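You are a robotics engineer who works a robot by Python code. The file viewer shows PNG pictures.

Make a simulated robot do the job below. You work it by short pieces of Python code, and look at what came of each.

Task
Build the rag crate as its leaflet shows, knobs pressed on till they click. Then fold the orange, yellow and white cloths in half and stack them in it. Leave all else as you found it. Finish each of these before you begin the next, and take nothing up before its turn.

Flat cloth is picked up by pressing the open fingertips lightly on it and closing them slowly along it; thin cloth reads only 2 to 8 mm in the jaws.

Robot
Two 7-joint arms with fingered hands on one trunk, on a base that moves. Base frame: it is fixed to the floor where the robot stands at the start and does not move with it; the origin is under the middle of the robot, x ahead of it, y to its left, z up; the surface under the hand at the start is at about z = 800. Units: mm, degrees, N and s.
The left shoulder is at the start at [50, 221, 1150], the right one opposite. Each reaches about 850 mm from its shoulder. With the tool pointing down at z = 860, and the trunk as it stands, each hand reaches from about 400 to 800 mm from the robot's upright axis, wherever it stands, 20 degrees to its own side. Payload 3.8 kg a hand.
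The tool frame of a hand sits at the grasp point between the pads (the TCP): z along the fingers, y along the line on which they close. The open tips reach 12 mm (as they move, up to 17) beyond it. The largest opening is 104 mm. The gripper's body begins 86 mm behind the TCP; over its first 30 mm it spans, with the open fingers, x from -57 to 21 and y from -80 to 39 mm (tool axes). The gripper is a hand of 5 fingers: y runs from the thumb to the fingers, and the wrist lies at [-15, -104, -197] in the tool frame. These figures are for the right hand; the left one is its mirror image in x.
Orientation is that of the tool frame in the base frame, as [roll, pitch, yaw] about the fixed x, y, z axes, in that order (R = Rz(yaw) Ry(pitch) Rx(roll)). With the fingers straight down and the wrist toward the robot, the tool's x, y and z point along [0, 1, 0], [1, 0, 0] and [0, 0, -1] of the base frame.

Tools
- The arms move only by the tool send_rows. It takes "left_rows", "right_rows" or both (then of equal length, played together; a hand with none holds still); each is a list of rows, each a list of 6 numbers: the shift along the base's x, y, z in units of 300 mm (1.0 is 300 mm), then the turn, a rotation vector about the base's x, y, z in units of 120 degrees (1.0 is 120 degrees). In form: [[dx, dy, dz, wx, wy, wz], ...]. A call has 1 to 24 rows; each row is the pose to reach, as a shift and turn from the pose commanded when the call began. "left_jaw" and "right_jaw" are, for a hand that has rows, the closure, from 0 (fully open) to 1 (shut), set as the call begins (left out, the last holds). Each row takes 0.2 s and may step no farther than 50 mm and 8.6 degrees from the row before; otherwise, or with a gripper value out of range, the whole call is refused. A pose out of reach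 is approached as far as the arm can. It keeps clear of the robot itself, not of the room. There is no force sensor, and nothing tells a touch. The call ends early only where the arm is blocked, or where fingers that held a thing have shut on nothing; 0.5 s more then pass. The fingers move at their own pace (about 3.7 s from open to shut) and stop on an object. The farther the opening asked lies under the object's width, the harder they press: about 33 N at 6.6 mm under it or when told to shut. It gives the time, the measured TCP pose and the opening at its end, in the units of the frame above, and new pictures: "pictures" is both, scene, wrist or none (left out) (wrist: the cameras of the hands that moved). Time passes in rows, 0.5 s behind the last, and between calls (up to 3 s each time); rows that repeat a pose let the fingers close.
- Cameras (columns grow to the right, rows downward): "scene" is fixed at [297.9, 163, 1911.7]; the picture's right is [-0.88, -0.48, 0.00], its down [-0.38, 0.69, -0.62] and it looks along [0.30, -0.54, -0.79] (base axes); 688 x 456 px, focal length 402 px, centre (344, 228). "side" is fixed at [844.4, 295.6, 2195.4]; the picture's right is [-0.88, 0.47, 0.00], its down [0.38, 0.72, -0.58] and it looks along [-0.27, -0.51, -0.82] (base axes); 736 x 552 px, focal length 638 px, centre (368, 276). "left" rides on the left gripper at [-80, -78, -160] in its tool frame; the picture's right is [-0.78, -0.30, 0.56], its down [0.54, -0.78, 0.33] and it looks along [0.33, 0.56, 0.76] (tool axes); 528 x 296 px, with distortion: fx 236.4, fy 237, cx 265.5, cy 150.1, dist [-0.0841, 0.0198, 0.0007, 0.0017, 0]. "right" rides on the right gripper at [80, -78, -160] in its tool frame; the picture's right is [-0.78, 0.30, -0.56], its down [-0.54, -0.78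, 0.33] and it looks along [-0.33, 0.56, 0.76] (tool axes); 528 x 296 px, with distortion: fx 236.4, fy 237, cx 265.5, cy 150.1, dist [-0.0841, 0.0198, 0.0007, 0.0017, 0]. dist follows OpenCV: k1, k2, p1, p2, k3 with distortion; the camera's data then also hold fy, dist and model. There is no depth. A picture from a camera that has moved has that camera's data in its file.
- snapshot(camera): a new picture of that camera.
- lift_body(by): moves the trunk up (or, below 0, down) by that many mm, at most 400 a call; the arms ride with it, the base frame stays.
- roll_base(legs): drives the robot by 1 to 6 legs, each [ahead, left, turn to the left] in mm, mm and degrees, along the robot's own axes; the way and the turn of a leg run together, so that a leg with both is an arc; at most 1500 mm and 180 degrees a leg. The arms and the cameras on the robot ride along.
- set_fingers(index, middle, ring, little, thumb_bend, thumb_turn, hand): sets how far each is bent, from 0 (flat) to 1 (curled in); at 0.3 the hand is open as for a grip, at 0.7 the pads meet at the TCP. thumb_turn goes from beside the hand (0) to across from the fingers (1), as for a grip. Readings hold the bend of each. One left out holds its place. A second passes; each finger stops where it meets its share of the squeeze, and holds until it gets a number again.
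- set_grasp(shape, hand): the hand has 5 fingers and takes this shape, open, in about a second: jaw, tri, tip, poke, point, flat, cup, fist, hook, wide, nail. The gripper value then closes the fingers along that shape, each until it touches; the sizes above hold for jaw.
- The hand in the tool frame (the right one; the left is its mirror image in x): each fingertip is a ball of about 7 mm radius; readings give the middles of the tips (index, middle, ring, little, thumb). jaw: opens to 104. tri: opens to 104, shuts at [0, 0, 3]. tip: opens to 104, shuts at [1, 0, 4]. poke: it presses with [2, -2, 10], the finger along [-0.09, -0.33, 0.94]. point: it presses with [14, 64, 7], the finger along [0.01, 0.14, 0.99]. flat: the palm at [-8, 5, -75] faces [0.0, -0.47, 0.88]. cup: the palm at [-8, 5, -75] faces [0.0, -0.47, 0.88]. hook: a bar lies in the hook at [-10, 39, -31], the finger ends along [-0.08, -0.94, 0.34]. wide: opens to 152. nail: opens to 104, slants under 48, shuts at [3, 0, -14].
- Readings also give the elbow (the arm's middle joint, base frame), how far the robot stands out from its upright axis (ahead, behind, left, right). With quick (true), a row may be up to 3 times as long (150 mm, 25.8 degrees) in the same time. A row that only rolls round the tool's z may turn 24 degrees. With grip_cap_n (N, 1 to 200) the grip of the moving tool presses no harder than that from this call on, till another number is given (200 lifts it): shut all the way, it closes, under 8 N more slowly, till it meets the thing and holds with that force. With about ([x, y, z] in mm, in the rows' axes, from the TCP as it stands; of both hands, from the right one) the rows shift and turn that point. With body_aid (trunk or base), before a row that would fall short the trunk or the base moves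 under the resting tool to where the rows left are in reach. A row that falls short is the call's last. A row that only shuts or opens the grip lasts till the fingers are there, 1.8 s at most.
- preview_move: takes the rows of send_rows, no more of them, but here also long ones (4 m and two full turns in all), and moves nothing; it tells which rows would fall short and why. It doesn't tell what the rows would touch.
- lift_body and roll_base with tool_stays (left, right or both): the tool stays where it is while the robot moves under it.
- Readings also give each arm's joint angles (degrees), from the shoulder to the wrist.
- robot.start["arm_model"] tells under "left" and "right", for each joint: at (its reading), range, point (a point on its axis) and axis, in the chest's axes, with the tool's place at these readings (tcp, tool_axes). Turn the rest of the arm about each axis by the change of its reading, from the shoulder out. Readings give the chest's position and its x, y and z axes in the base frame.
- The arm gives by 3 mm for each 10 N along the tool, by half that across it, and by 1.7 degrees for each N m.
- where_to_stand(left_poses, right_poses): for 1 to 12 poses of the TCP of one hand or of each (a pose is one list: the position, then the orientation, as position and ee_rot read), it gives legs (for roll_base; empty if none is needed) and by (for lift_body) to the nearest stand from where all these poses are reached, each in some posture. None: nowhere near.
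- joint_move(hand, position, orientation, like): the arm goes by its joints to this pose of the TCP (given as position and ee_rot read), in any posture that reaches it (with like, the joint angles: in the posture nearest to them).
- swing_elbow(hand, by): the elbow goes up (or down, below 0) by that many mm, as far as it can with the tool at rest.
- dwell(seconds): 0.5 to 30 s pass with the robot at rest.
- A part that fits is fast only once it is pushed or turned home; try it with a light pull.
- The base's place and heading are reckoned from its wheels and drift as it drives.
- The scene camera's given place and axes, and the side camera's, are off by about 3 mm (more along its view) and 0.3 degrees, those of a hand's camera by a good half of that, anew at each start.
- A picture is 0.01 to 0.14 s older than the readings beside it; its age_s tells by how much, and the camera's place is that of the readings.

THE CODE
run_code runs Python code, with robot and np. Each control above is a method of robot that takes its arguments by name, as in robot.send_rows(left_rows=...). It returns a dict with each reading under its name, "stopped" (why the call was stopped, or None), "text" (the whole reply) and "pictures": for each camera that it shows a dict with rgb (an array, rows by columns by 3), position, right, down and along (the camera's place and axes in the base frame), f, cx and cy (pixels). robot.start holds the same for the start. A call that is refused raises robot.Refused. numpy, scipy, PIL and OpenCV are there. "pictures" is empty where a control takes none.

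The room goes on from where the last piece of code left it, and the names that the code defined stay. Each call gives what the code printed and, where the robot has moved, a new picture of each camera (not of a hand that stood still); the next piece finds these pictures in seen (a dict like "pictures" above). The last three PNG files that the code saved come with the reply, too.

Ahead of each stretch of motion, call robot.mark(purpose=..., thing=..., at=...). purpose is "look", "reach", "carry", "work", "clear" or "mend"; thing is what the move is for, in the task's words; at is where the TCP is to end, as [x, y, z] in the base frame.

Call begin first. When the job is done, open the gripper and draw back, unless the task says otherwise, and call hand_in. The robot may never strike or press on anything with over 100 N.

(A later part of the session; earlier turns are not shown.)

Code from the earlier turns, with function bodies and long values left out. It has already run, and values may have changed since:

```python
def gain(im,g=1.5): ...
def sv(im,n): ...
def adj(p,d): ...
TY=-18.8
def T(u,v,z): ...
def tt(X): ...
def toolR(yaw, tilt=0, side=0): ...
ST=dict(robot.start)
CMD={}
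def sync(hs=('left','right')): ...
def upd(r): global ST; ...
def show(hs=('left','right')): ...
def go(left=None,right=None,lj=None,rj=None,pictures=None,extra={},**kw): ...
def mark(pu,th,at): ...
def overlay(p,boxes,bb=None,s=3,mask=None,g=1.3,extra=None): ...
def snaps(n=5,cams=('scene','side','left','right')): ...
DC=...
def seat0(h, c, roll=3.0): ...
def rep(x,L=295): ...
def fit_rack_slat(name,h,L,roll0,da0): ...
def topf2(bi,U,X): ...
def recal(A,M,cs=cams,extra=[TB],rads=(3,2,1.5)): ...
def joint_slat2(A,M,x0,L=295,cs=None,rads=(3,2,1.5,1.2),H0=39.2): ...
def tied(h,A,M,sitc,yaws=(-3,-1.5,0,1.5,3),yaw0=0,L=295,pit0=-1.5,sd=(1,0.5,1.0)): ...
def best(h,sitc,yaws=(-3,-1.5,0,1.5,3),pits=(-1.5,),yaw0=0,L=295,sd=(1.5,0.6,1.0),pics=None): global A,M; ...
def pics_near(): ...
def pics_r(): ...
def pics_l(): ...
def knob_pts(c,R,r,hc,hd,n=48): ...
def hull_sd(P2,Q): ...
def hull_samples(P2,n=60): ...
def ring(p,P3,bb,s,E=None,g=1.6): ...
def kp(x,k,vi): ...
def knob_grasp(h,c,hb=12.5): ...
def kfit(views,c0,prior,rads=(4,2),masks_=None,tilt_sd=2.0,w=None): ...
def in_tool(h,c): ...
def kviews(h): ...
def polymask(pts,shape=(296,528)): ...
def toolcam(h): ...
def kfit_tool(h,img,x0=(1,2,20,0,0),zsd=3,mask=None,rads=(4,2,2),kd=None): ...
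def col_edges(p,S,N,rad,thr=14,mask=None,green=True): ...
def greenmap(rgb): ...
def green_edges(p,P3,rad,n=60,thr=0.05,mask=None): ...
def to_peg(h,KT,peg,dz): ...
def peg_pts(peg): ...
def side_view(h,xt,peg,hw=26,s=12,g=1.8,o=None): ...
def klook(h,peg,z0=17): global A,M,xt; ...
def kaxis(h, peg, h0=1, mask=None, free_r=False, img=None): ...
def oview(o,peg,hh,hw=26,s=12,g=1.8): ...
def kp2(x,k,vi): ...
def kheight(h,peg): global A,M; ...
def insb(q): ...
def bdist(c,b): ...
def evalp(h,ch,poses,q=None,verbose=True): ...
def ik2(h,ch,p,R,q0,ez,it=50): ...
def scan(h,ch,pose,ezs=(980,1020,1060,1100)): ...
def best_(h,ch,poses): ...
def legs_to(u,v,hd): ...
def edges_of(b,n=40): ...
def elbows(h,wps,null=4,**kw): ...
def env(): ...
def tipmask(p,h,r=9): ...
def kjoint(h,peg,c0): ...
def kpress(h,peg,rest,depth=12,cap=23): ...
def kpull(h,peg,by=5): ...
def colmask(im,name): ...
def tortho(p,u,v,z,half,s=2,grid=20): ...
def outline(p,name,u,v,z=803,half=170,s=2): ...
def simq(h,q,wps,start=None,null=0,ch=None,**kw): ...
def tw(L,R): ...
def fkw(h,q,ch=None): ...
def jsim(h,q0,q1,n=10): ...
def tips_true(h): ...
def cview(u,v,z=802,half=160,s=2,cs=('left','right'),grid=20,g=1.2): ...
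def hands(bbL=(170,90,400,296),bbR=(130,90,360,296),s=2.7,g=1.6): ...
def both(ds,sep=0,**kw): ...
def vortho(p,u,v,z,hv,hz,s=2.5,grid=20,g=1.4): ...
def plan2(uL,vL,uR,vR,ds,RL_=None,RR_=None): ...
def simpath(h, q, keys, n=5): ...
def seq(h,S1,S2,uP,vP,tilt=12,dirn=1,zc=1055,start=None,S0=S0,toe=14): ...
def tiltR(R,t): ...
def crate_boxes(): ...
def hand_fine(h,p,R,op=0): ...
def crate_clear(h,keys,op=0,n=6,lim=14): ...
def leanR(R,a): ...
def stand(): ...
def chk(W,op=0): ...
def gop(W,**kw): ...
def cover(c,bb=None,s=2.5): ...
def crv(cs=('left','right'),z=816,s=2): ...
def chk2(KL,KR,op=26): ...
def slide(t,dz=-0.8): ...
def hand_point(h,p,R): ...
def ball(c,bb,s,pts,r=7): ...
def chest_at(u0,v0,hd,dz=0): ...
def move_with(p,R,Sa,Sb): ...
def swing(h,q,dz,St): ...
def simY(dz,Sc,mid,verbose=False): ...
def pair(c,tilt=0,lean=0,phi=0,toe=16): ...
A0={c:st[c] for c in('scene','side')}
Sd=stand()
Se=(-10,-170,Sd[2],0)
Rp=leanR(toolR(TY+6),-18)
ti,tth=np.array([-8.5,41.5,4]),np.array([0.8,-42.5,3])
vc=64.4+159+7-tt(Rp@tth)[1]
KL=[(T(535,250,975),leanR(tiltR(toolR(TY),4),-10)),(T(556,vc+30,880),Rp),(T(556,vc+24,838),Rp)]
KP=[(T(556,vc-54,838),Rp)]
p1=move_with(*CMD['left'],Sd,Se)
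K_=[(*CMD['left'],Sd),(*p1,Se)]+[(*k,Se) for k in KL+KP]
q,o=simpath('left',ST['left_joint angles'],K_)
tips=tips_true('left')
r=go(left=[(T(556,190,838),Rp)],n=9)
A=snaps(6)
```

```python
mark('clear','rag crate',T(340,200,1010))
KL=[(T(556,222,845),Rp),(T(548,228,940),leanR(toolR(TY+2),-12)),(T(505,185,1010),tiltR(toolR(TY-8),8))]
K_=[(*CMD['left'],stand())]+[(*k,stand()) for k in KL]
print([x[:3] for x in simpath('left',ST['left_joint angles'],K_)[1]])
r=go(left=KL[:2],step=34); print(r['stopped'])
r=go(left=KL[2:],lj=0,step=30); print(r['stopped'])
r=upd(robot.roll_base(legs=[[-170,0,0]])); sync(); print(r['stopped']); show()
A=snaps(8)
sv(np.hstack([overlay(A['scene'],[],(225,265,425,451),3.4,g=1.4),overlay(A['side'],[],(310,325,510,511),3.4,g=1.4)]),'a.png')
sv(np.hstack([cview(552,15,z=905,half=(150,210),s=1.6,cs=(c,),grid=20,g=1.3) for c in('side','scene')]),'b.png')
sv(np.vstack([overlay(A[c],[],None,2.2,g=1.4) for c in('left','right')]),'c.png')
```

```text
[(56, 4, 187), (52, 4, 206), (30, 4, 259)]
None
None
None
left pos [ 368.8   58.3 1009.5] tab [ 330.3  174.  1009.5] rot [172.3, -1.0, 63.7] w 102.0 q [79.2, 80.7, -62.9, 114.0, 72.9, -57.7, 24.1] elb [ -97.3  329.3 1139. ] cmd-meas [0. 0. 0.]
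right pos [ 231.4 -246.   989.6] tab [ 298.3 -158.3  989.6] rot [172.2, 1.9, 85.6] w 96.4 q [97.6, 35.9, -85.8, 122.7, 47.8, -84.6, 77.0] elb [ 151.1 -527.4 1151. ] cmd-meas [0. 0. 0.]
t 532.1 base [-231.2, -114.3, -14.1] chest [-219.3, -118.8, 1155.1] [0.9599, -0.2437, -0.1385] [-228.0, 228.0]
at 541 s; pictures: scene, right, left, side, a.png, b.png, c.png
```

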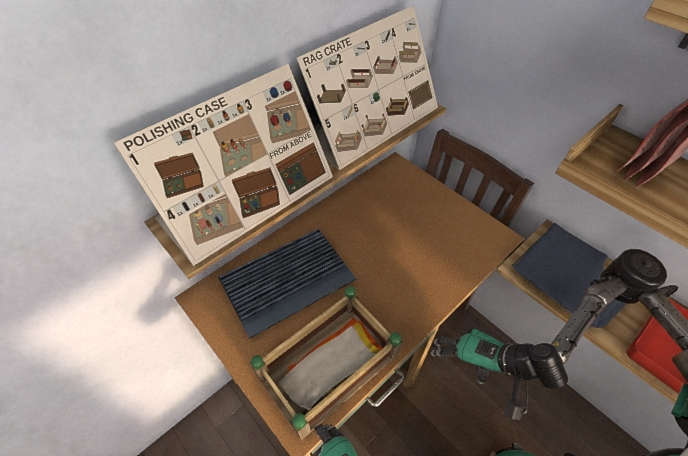

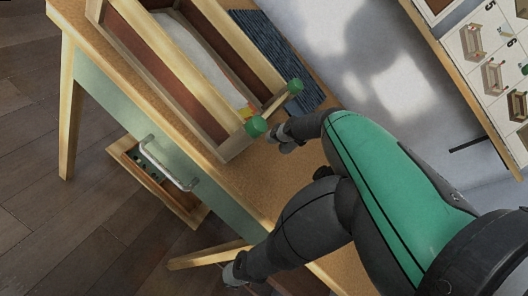

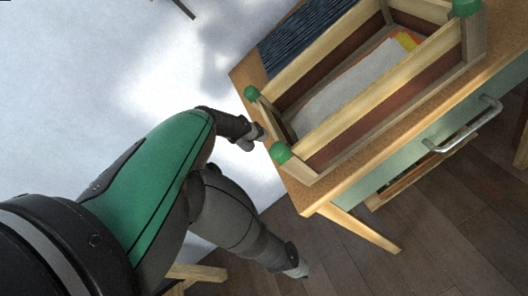

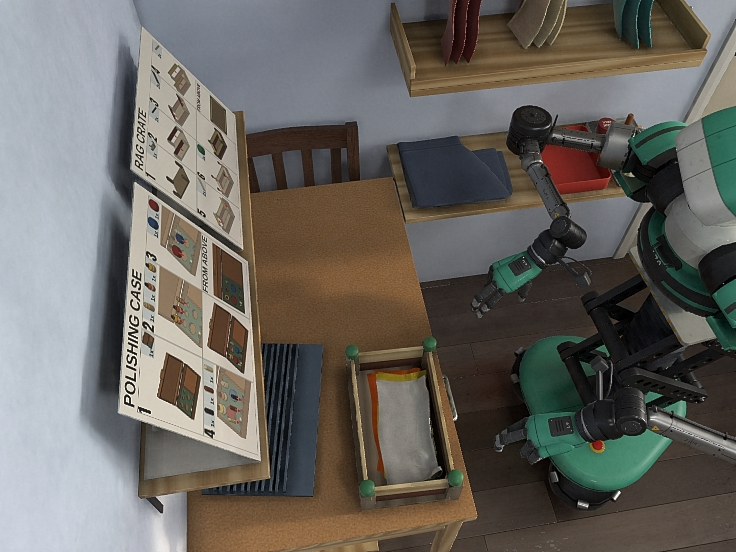

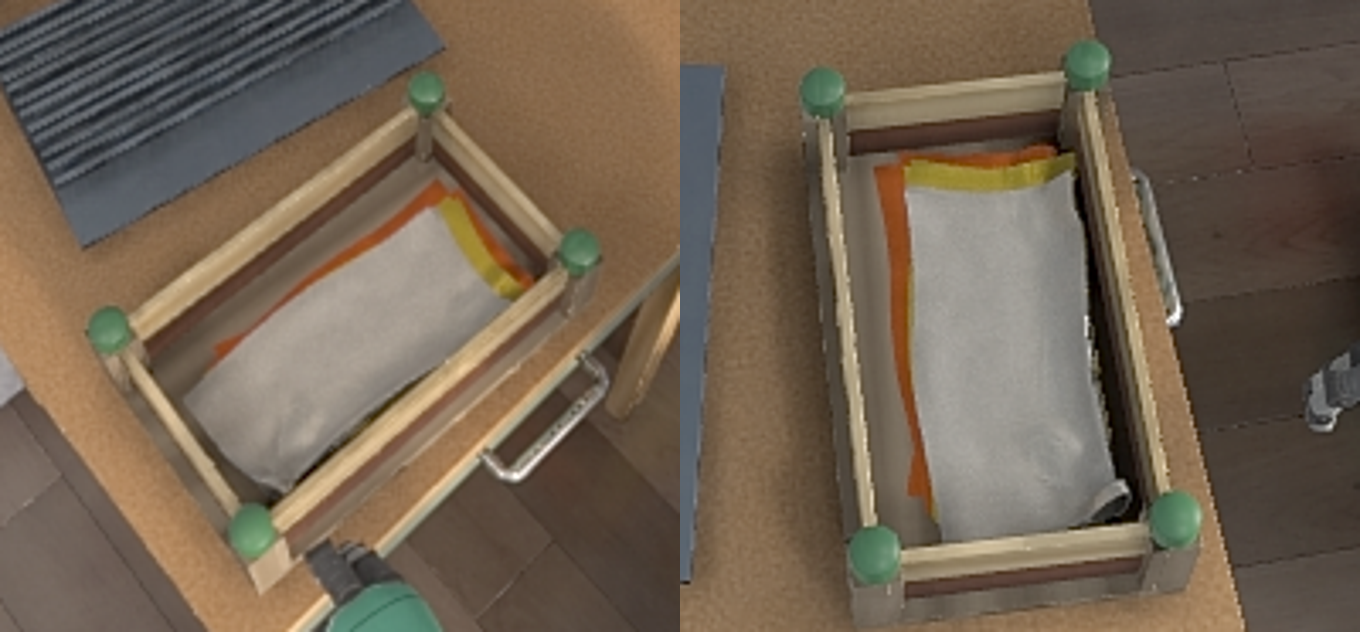

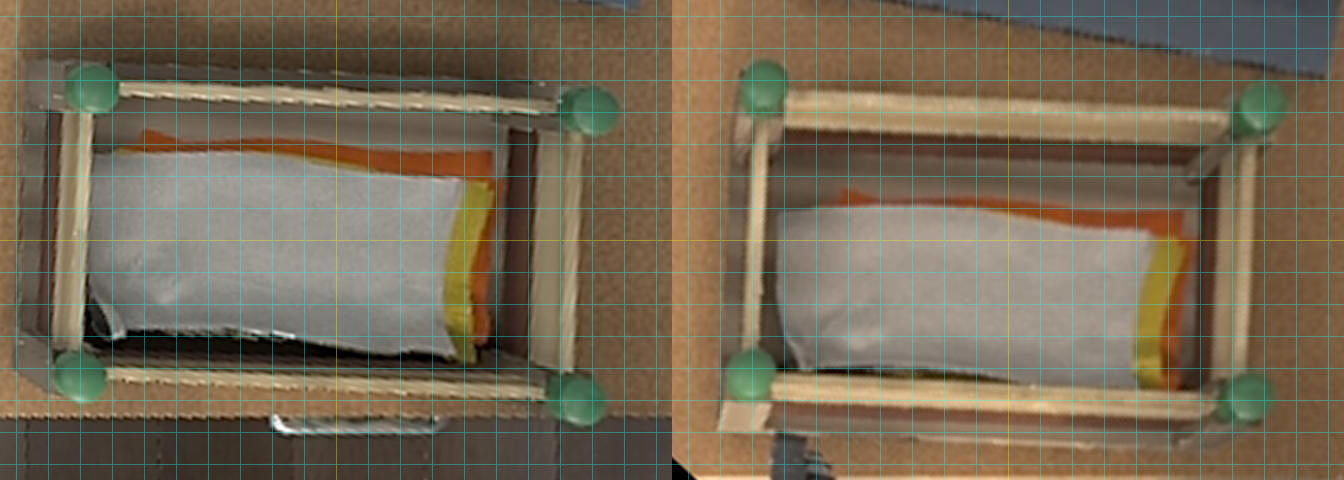

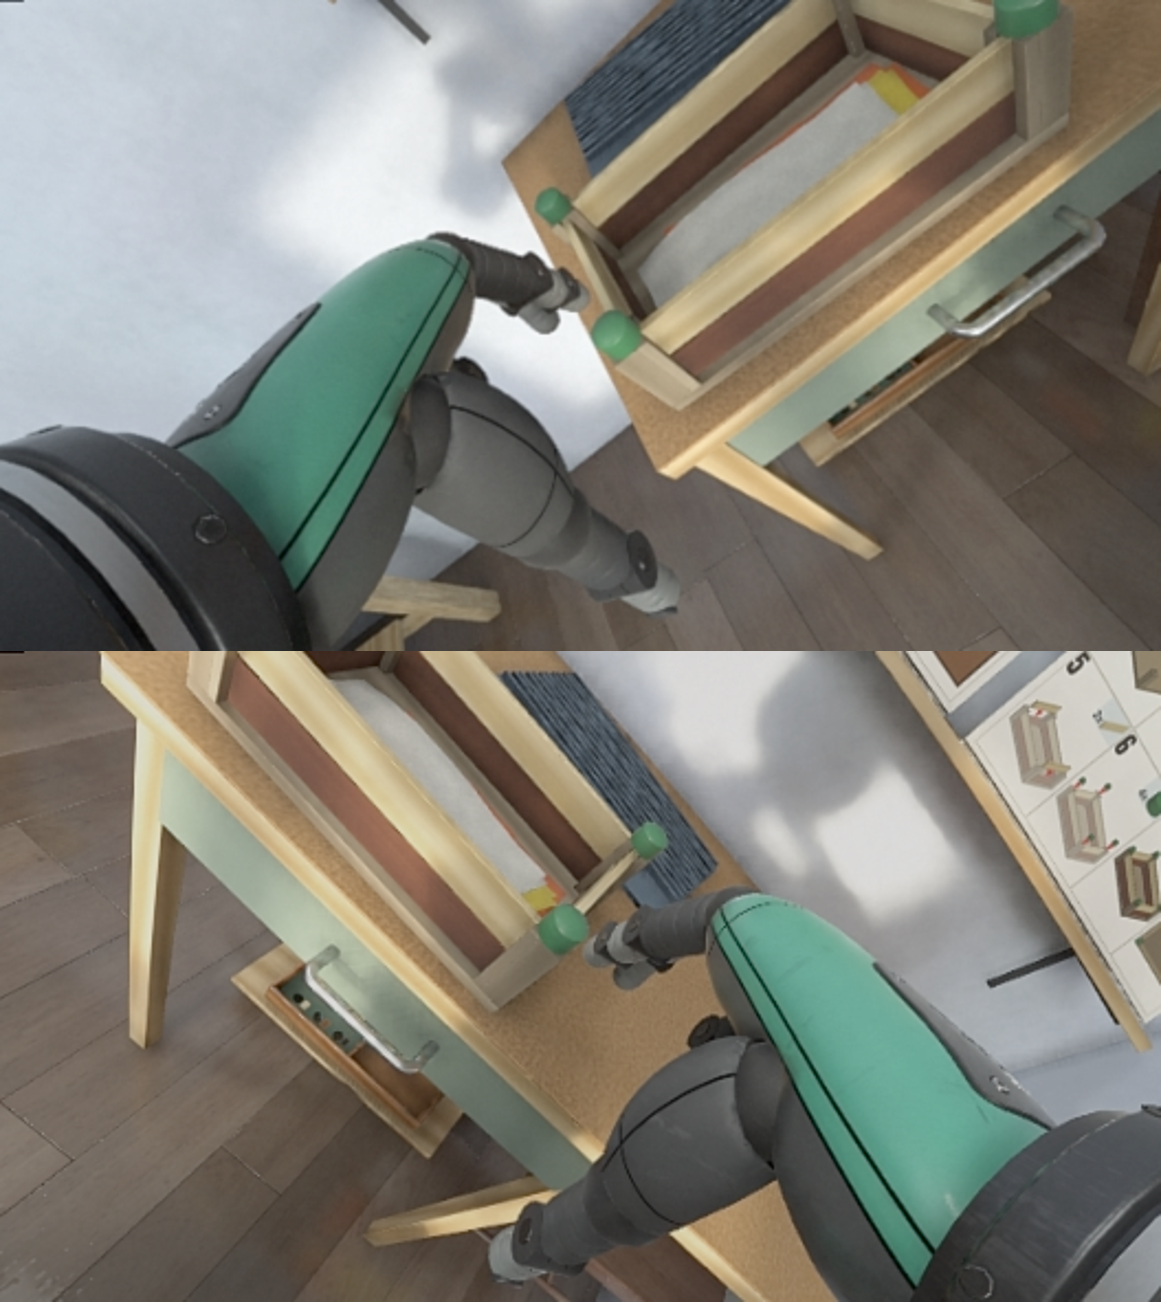

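```python
from PIL import Image
for cam in ("scene","side"):
    r = robot.snapshot(camera=cam)
    p = r["pictures"][cam]
    im = Image.fromarray(np.asarray(p["rgb"]).astype(np.uint8))
    im = im.resize((im.width*2, im.height*2), Image.LANCZOS)
    im.save(f"final_{cam}.png")
print(r["text"][:1500])
```

```text
taken
at 544 s; pictures: final_scene.png, final_side.png
```

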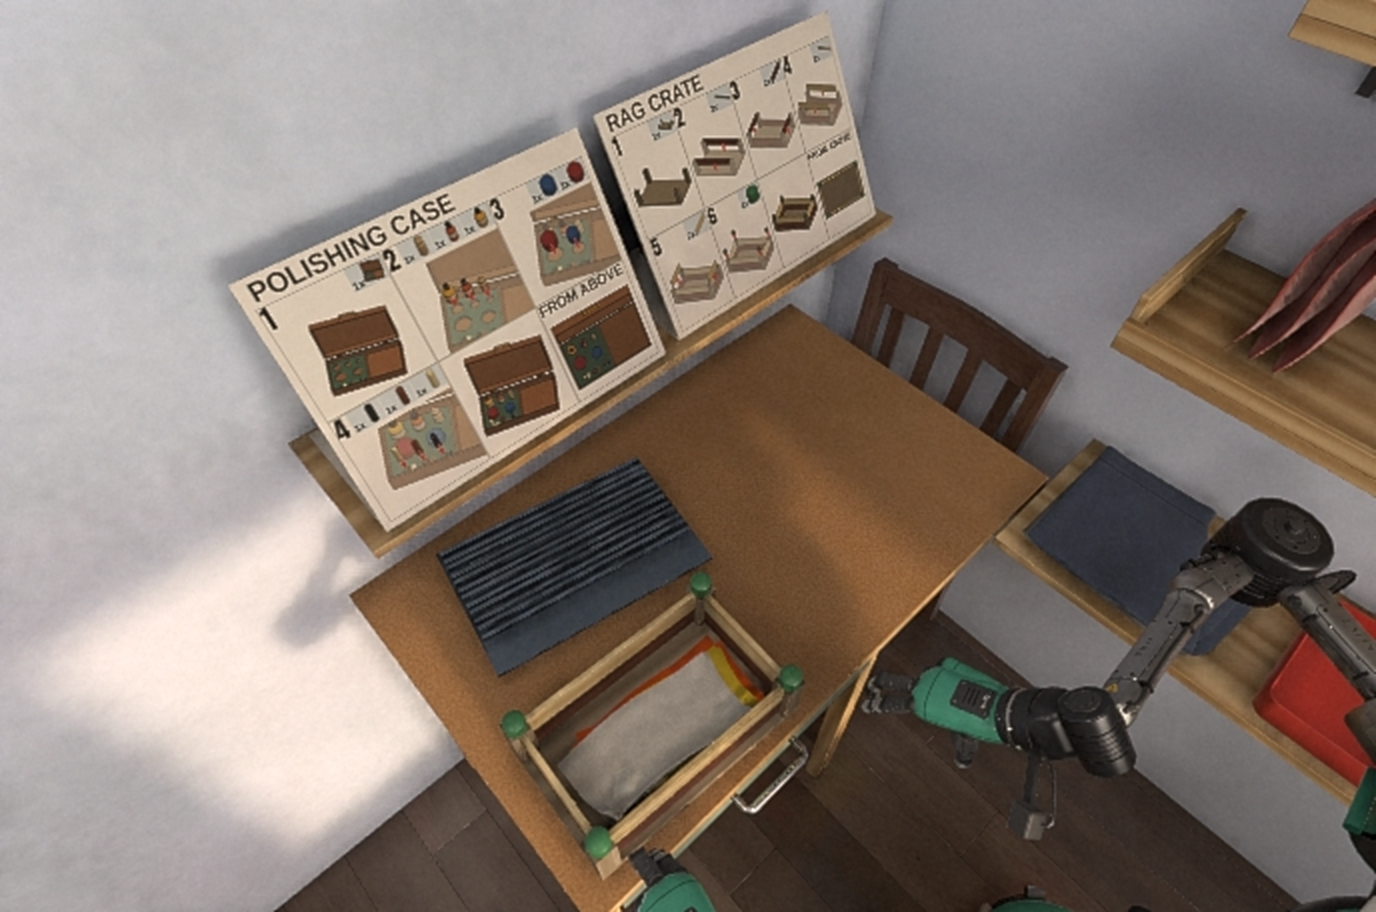

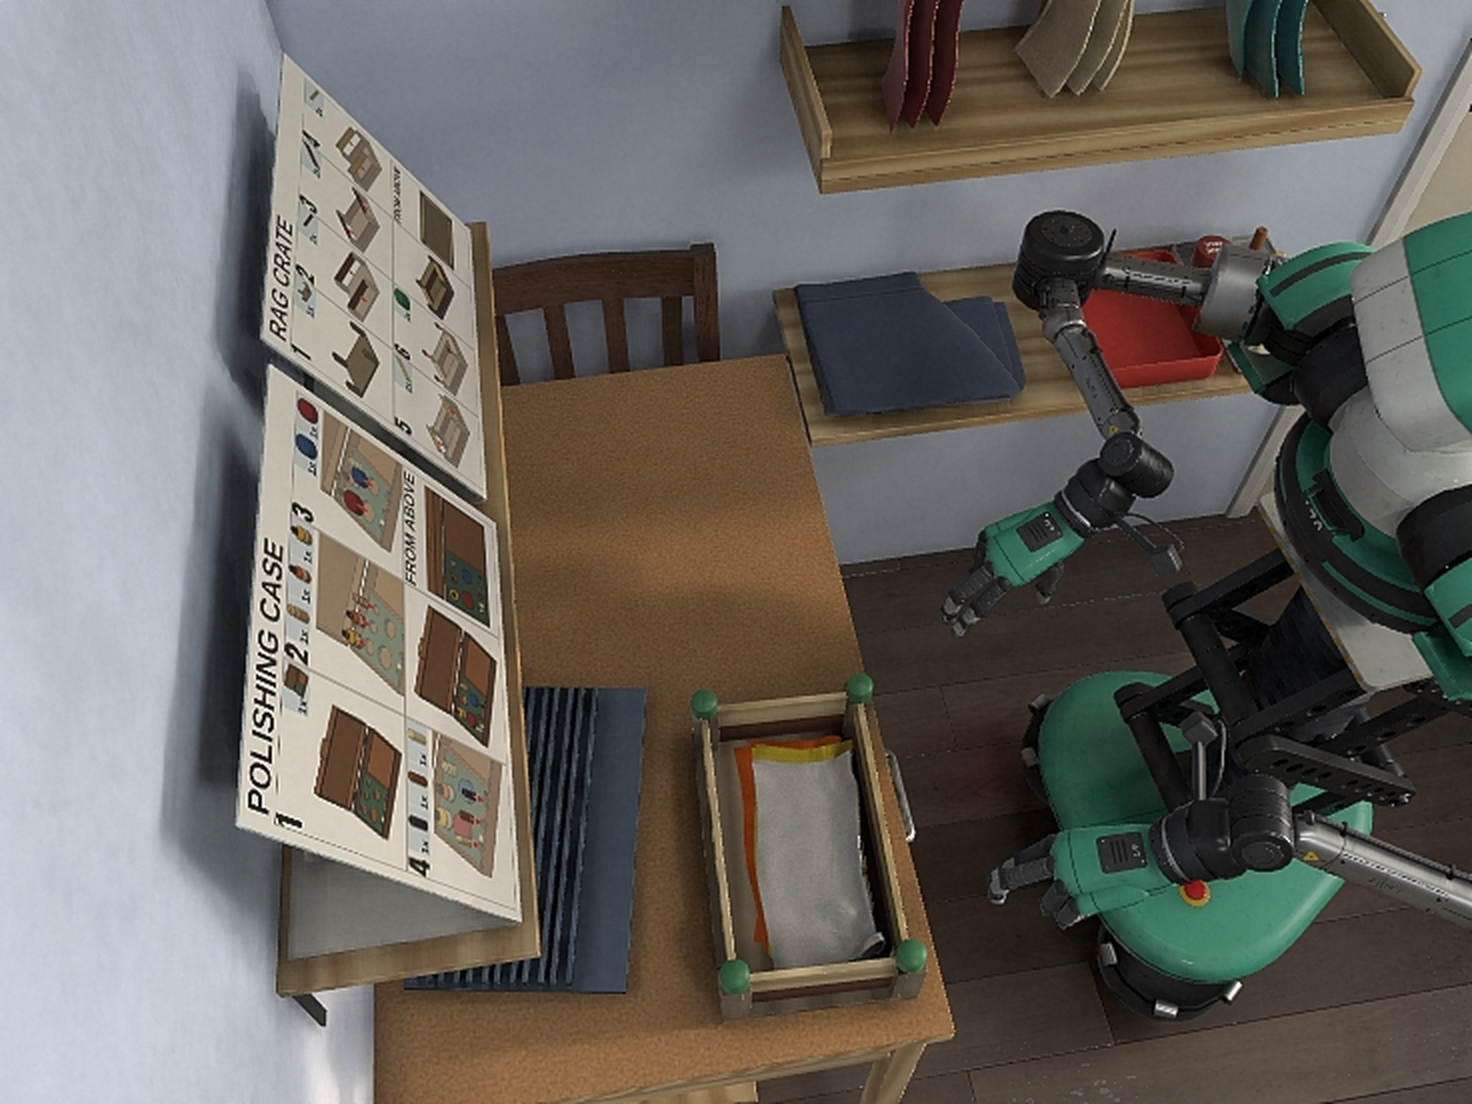

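Request:
hand_in()

```text
Handed in.
```

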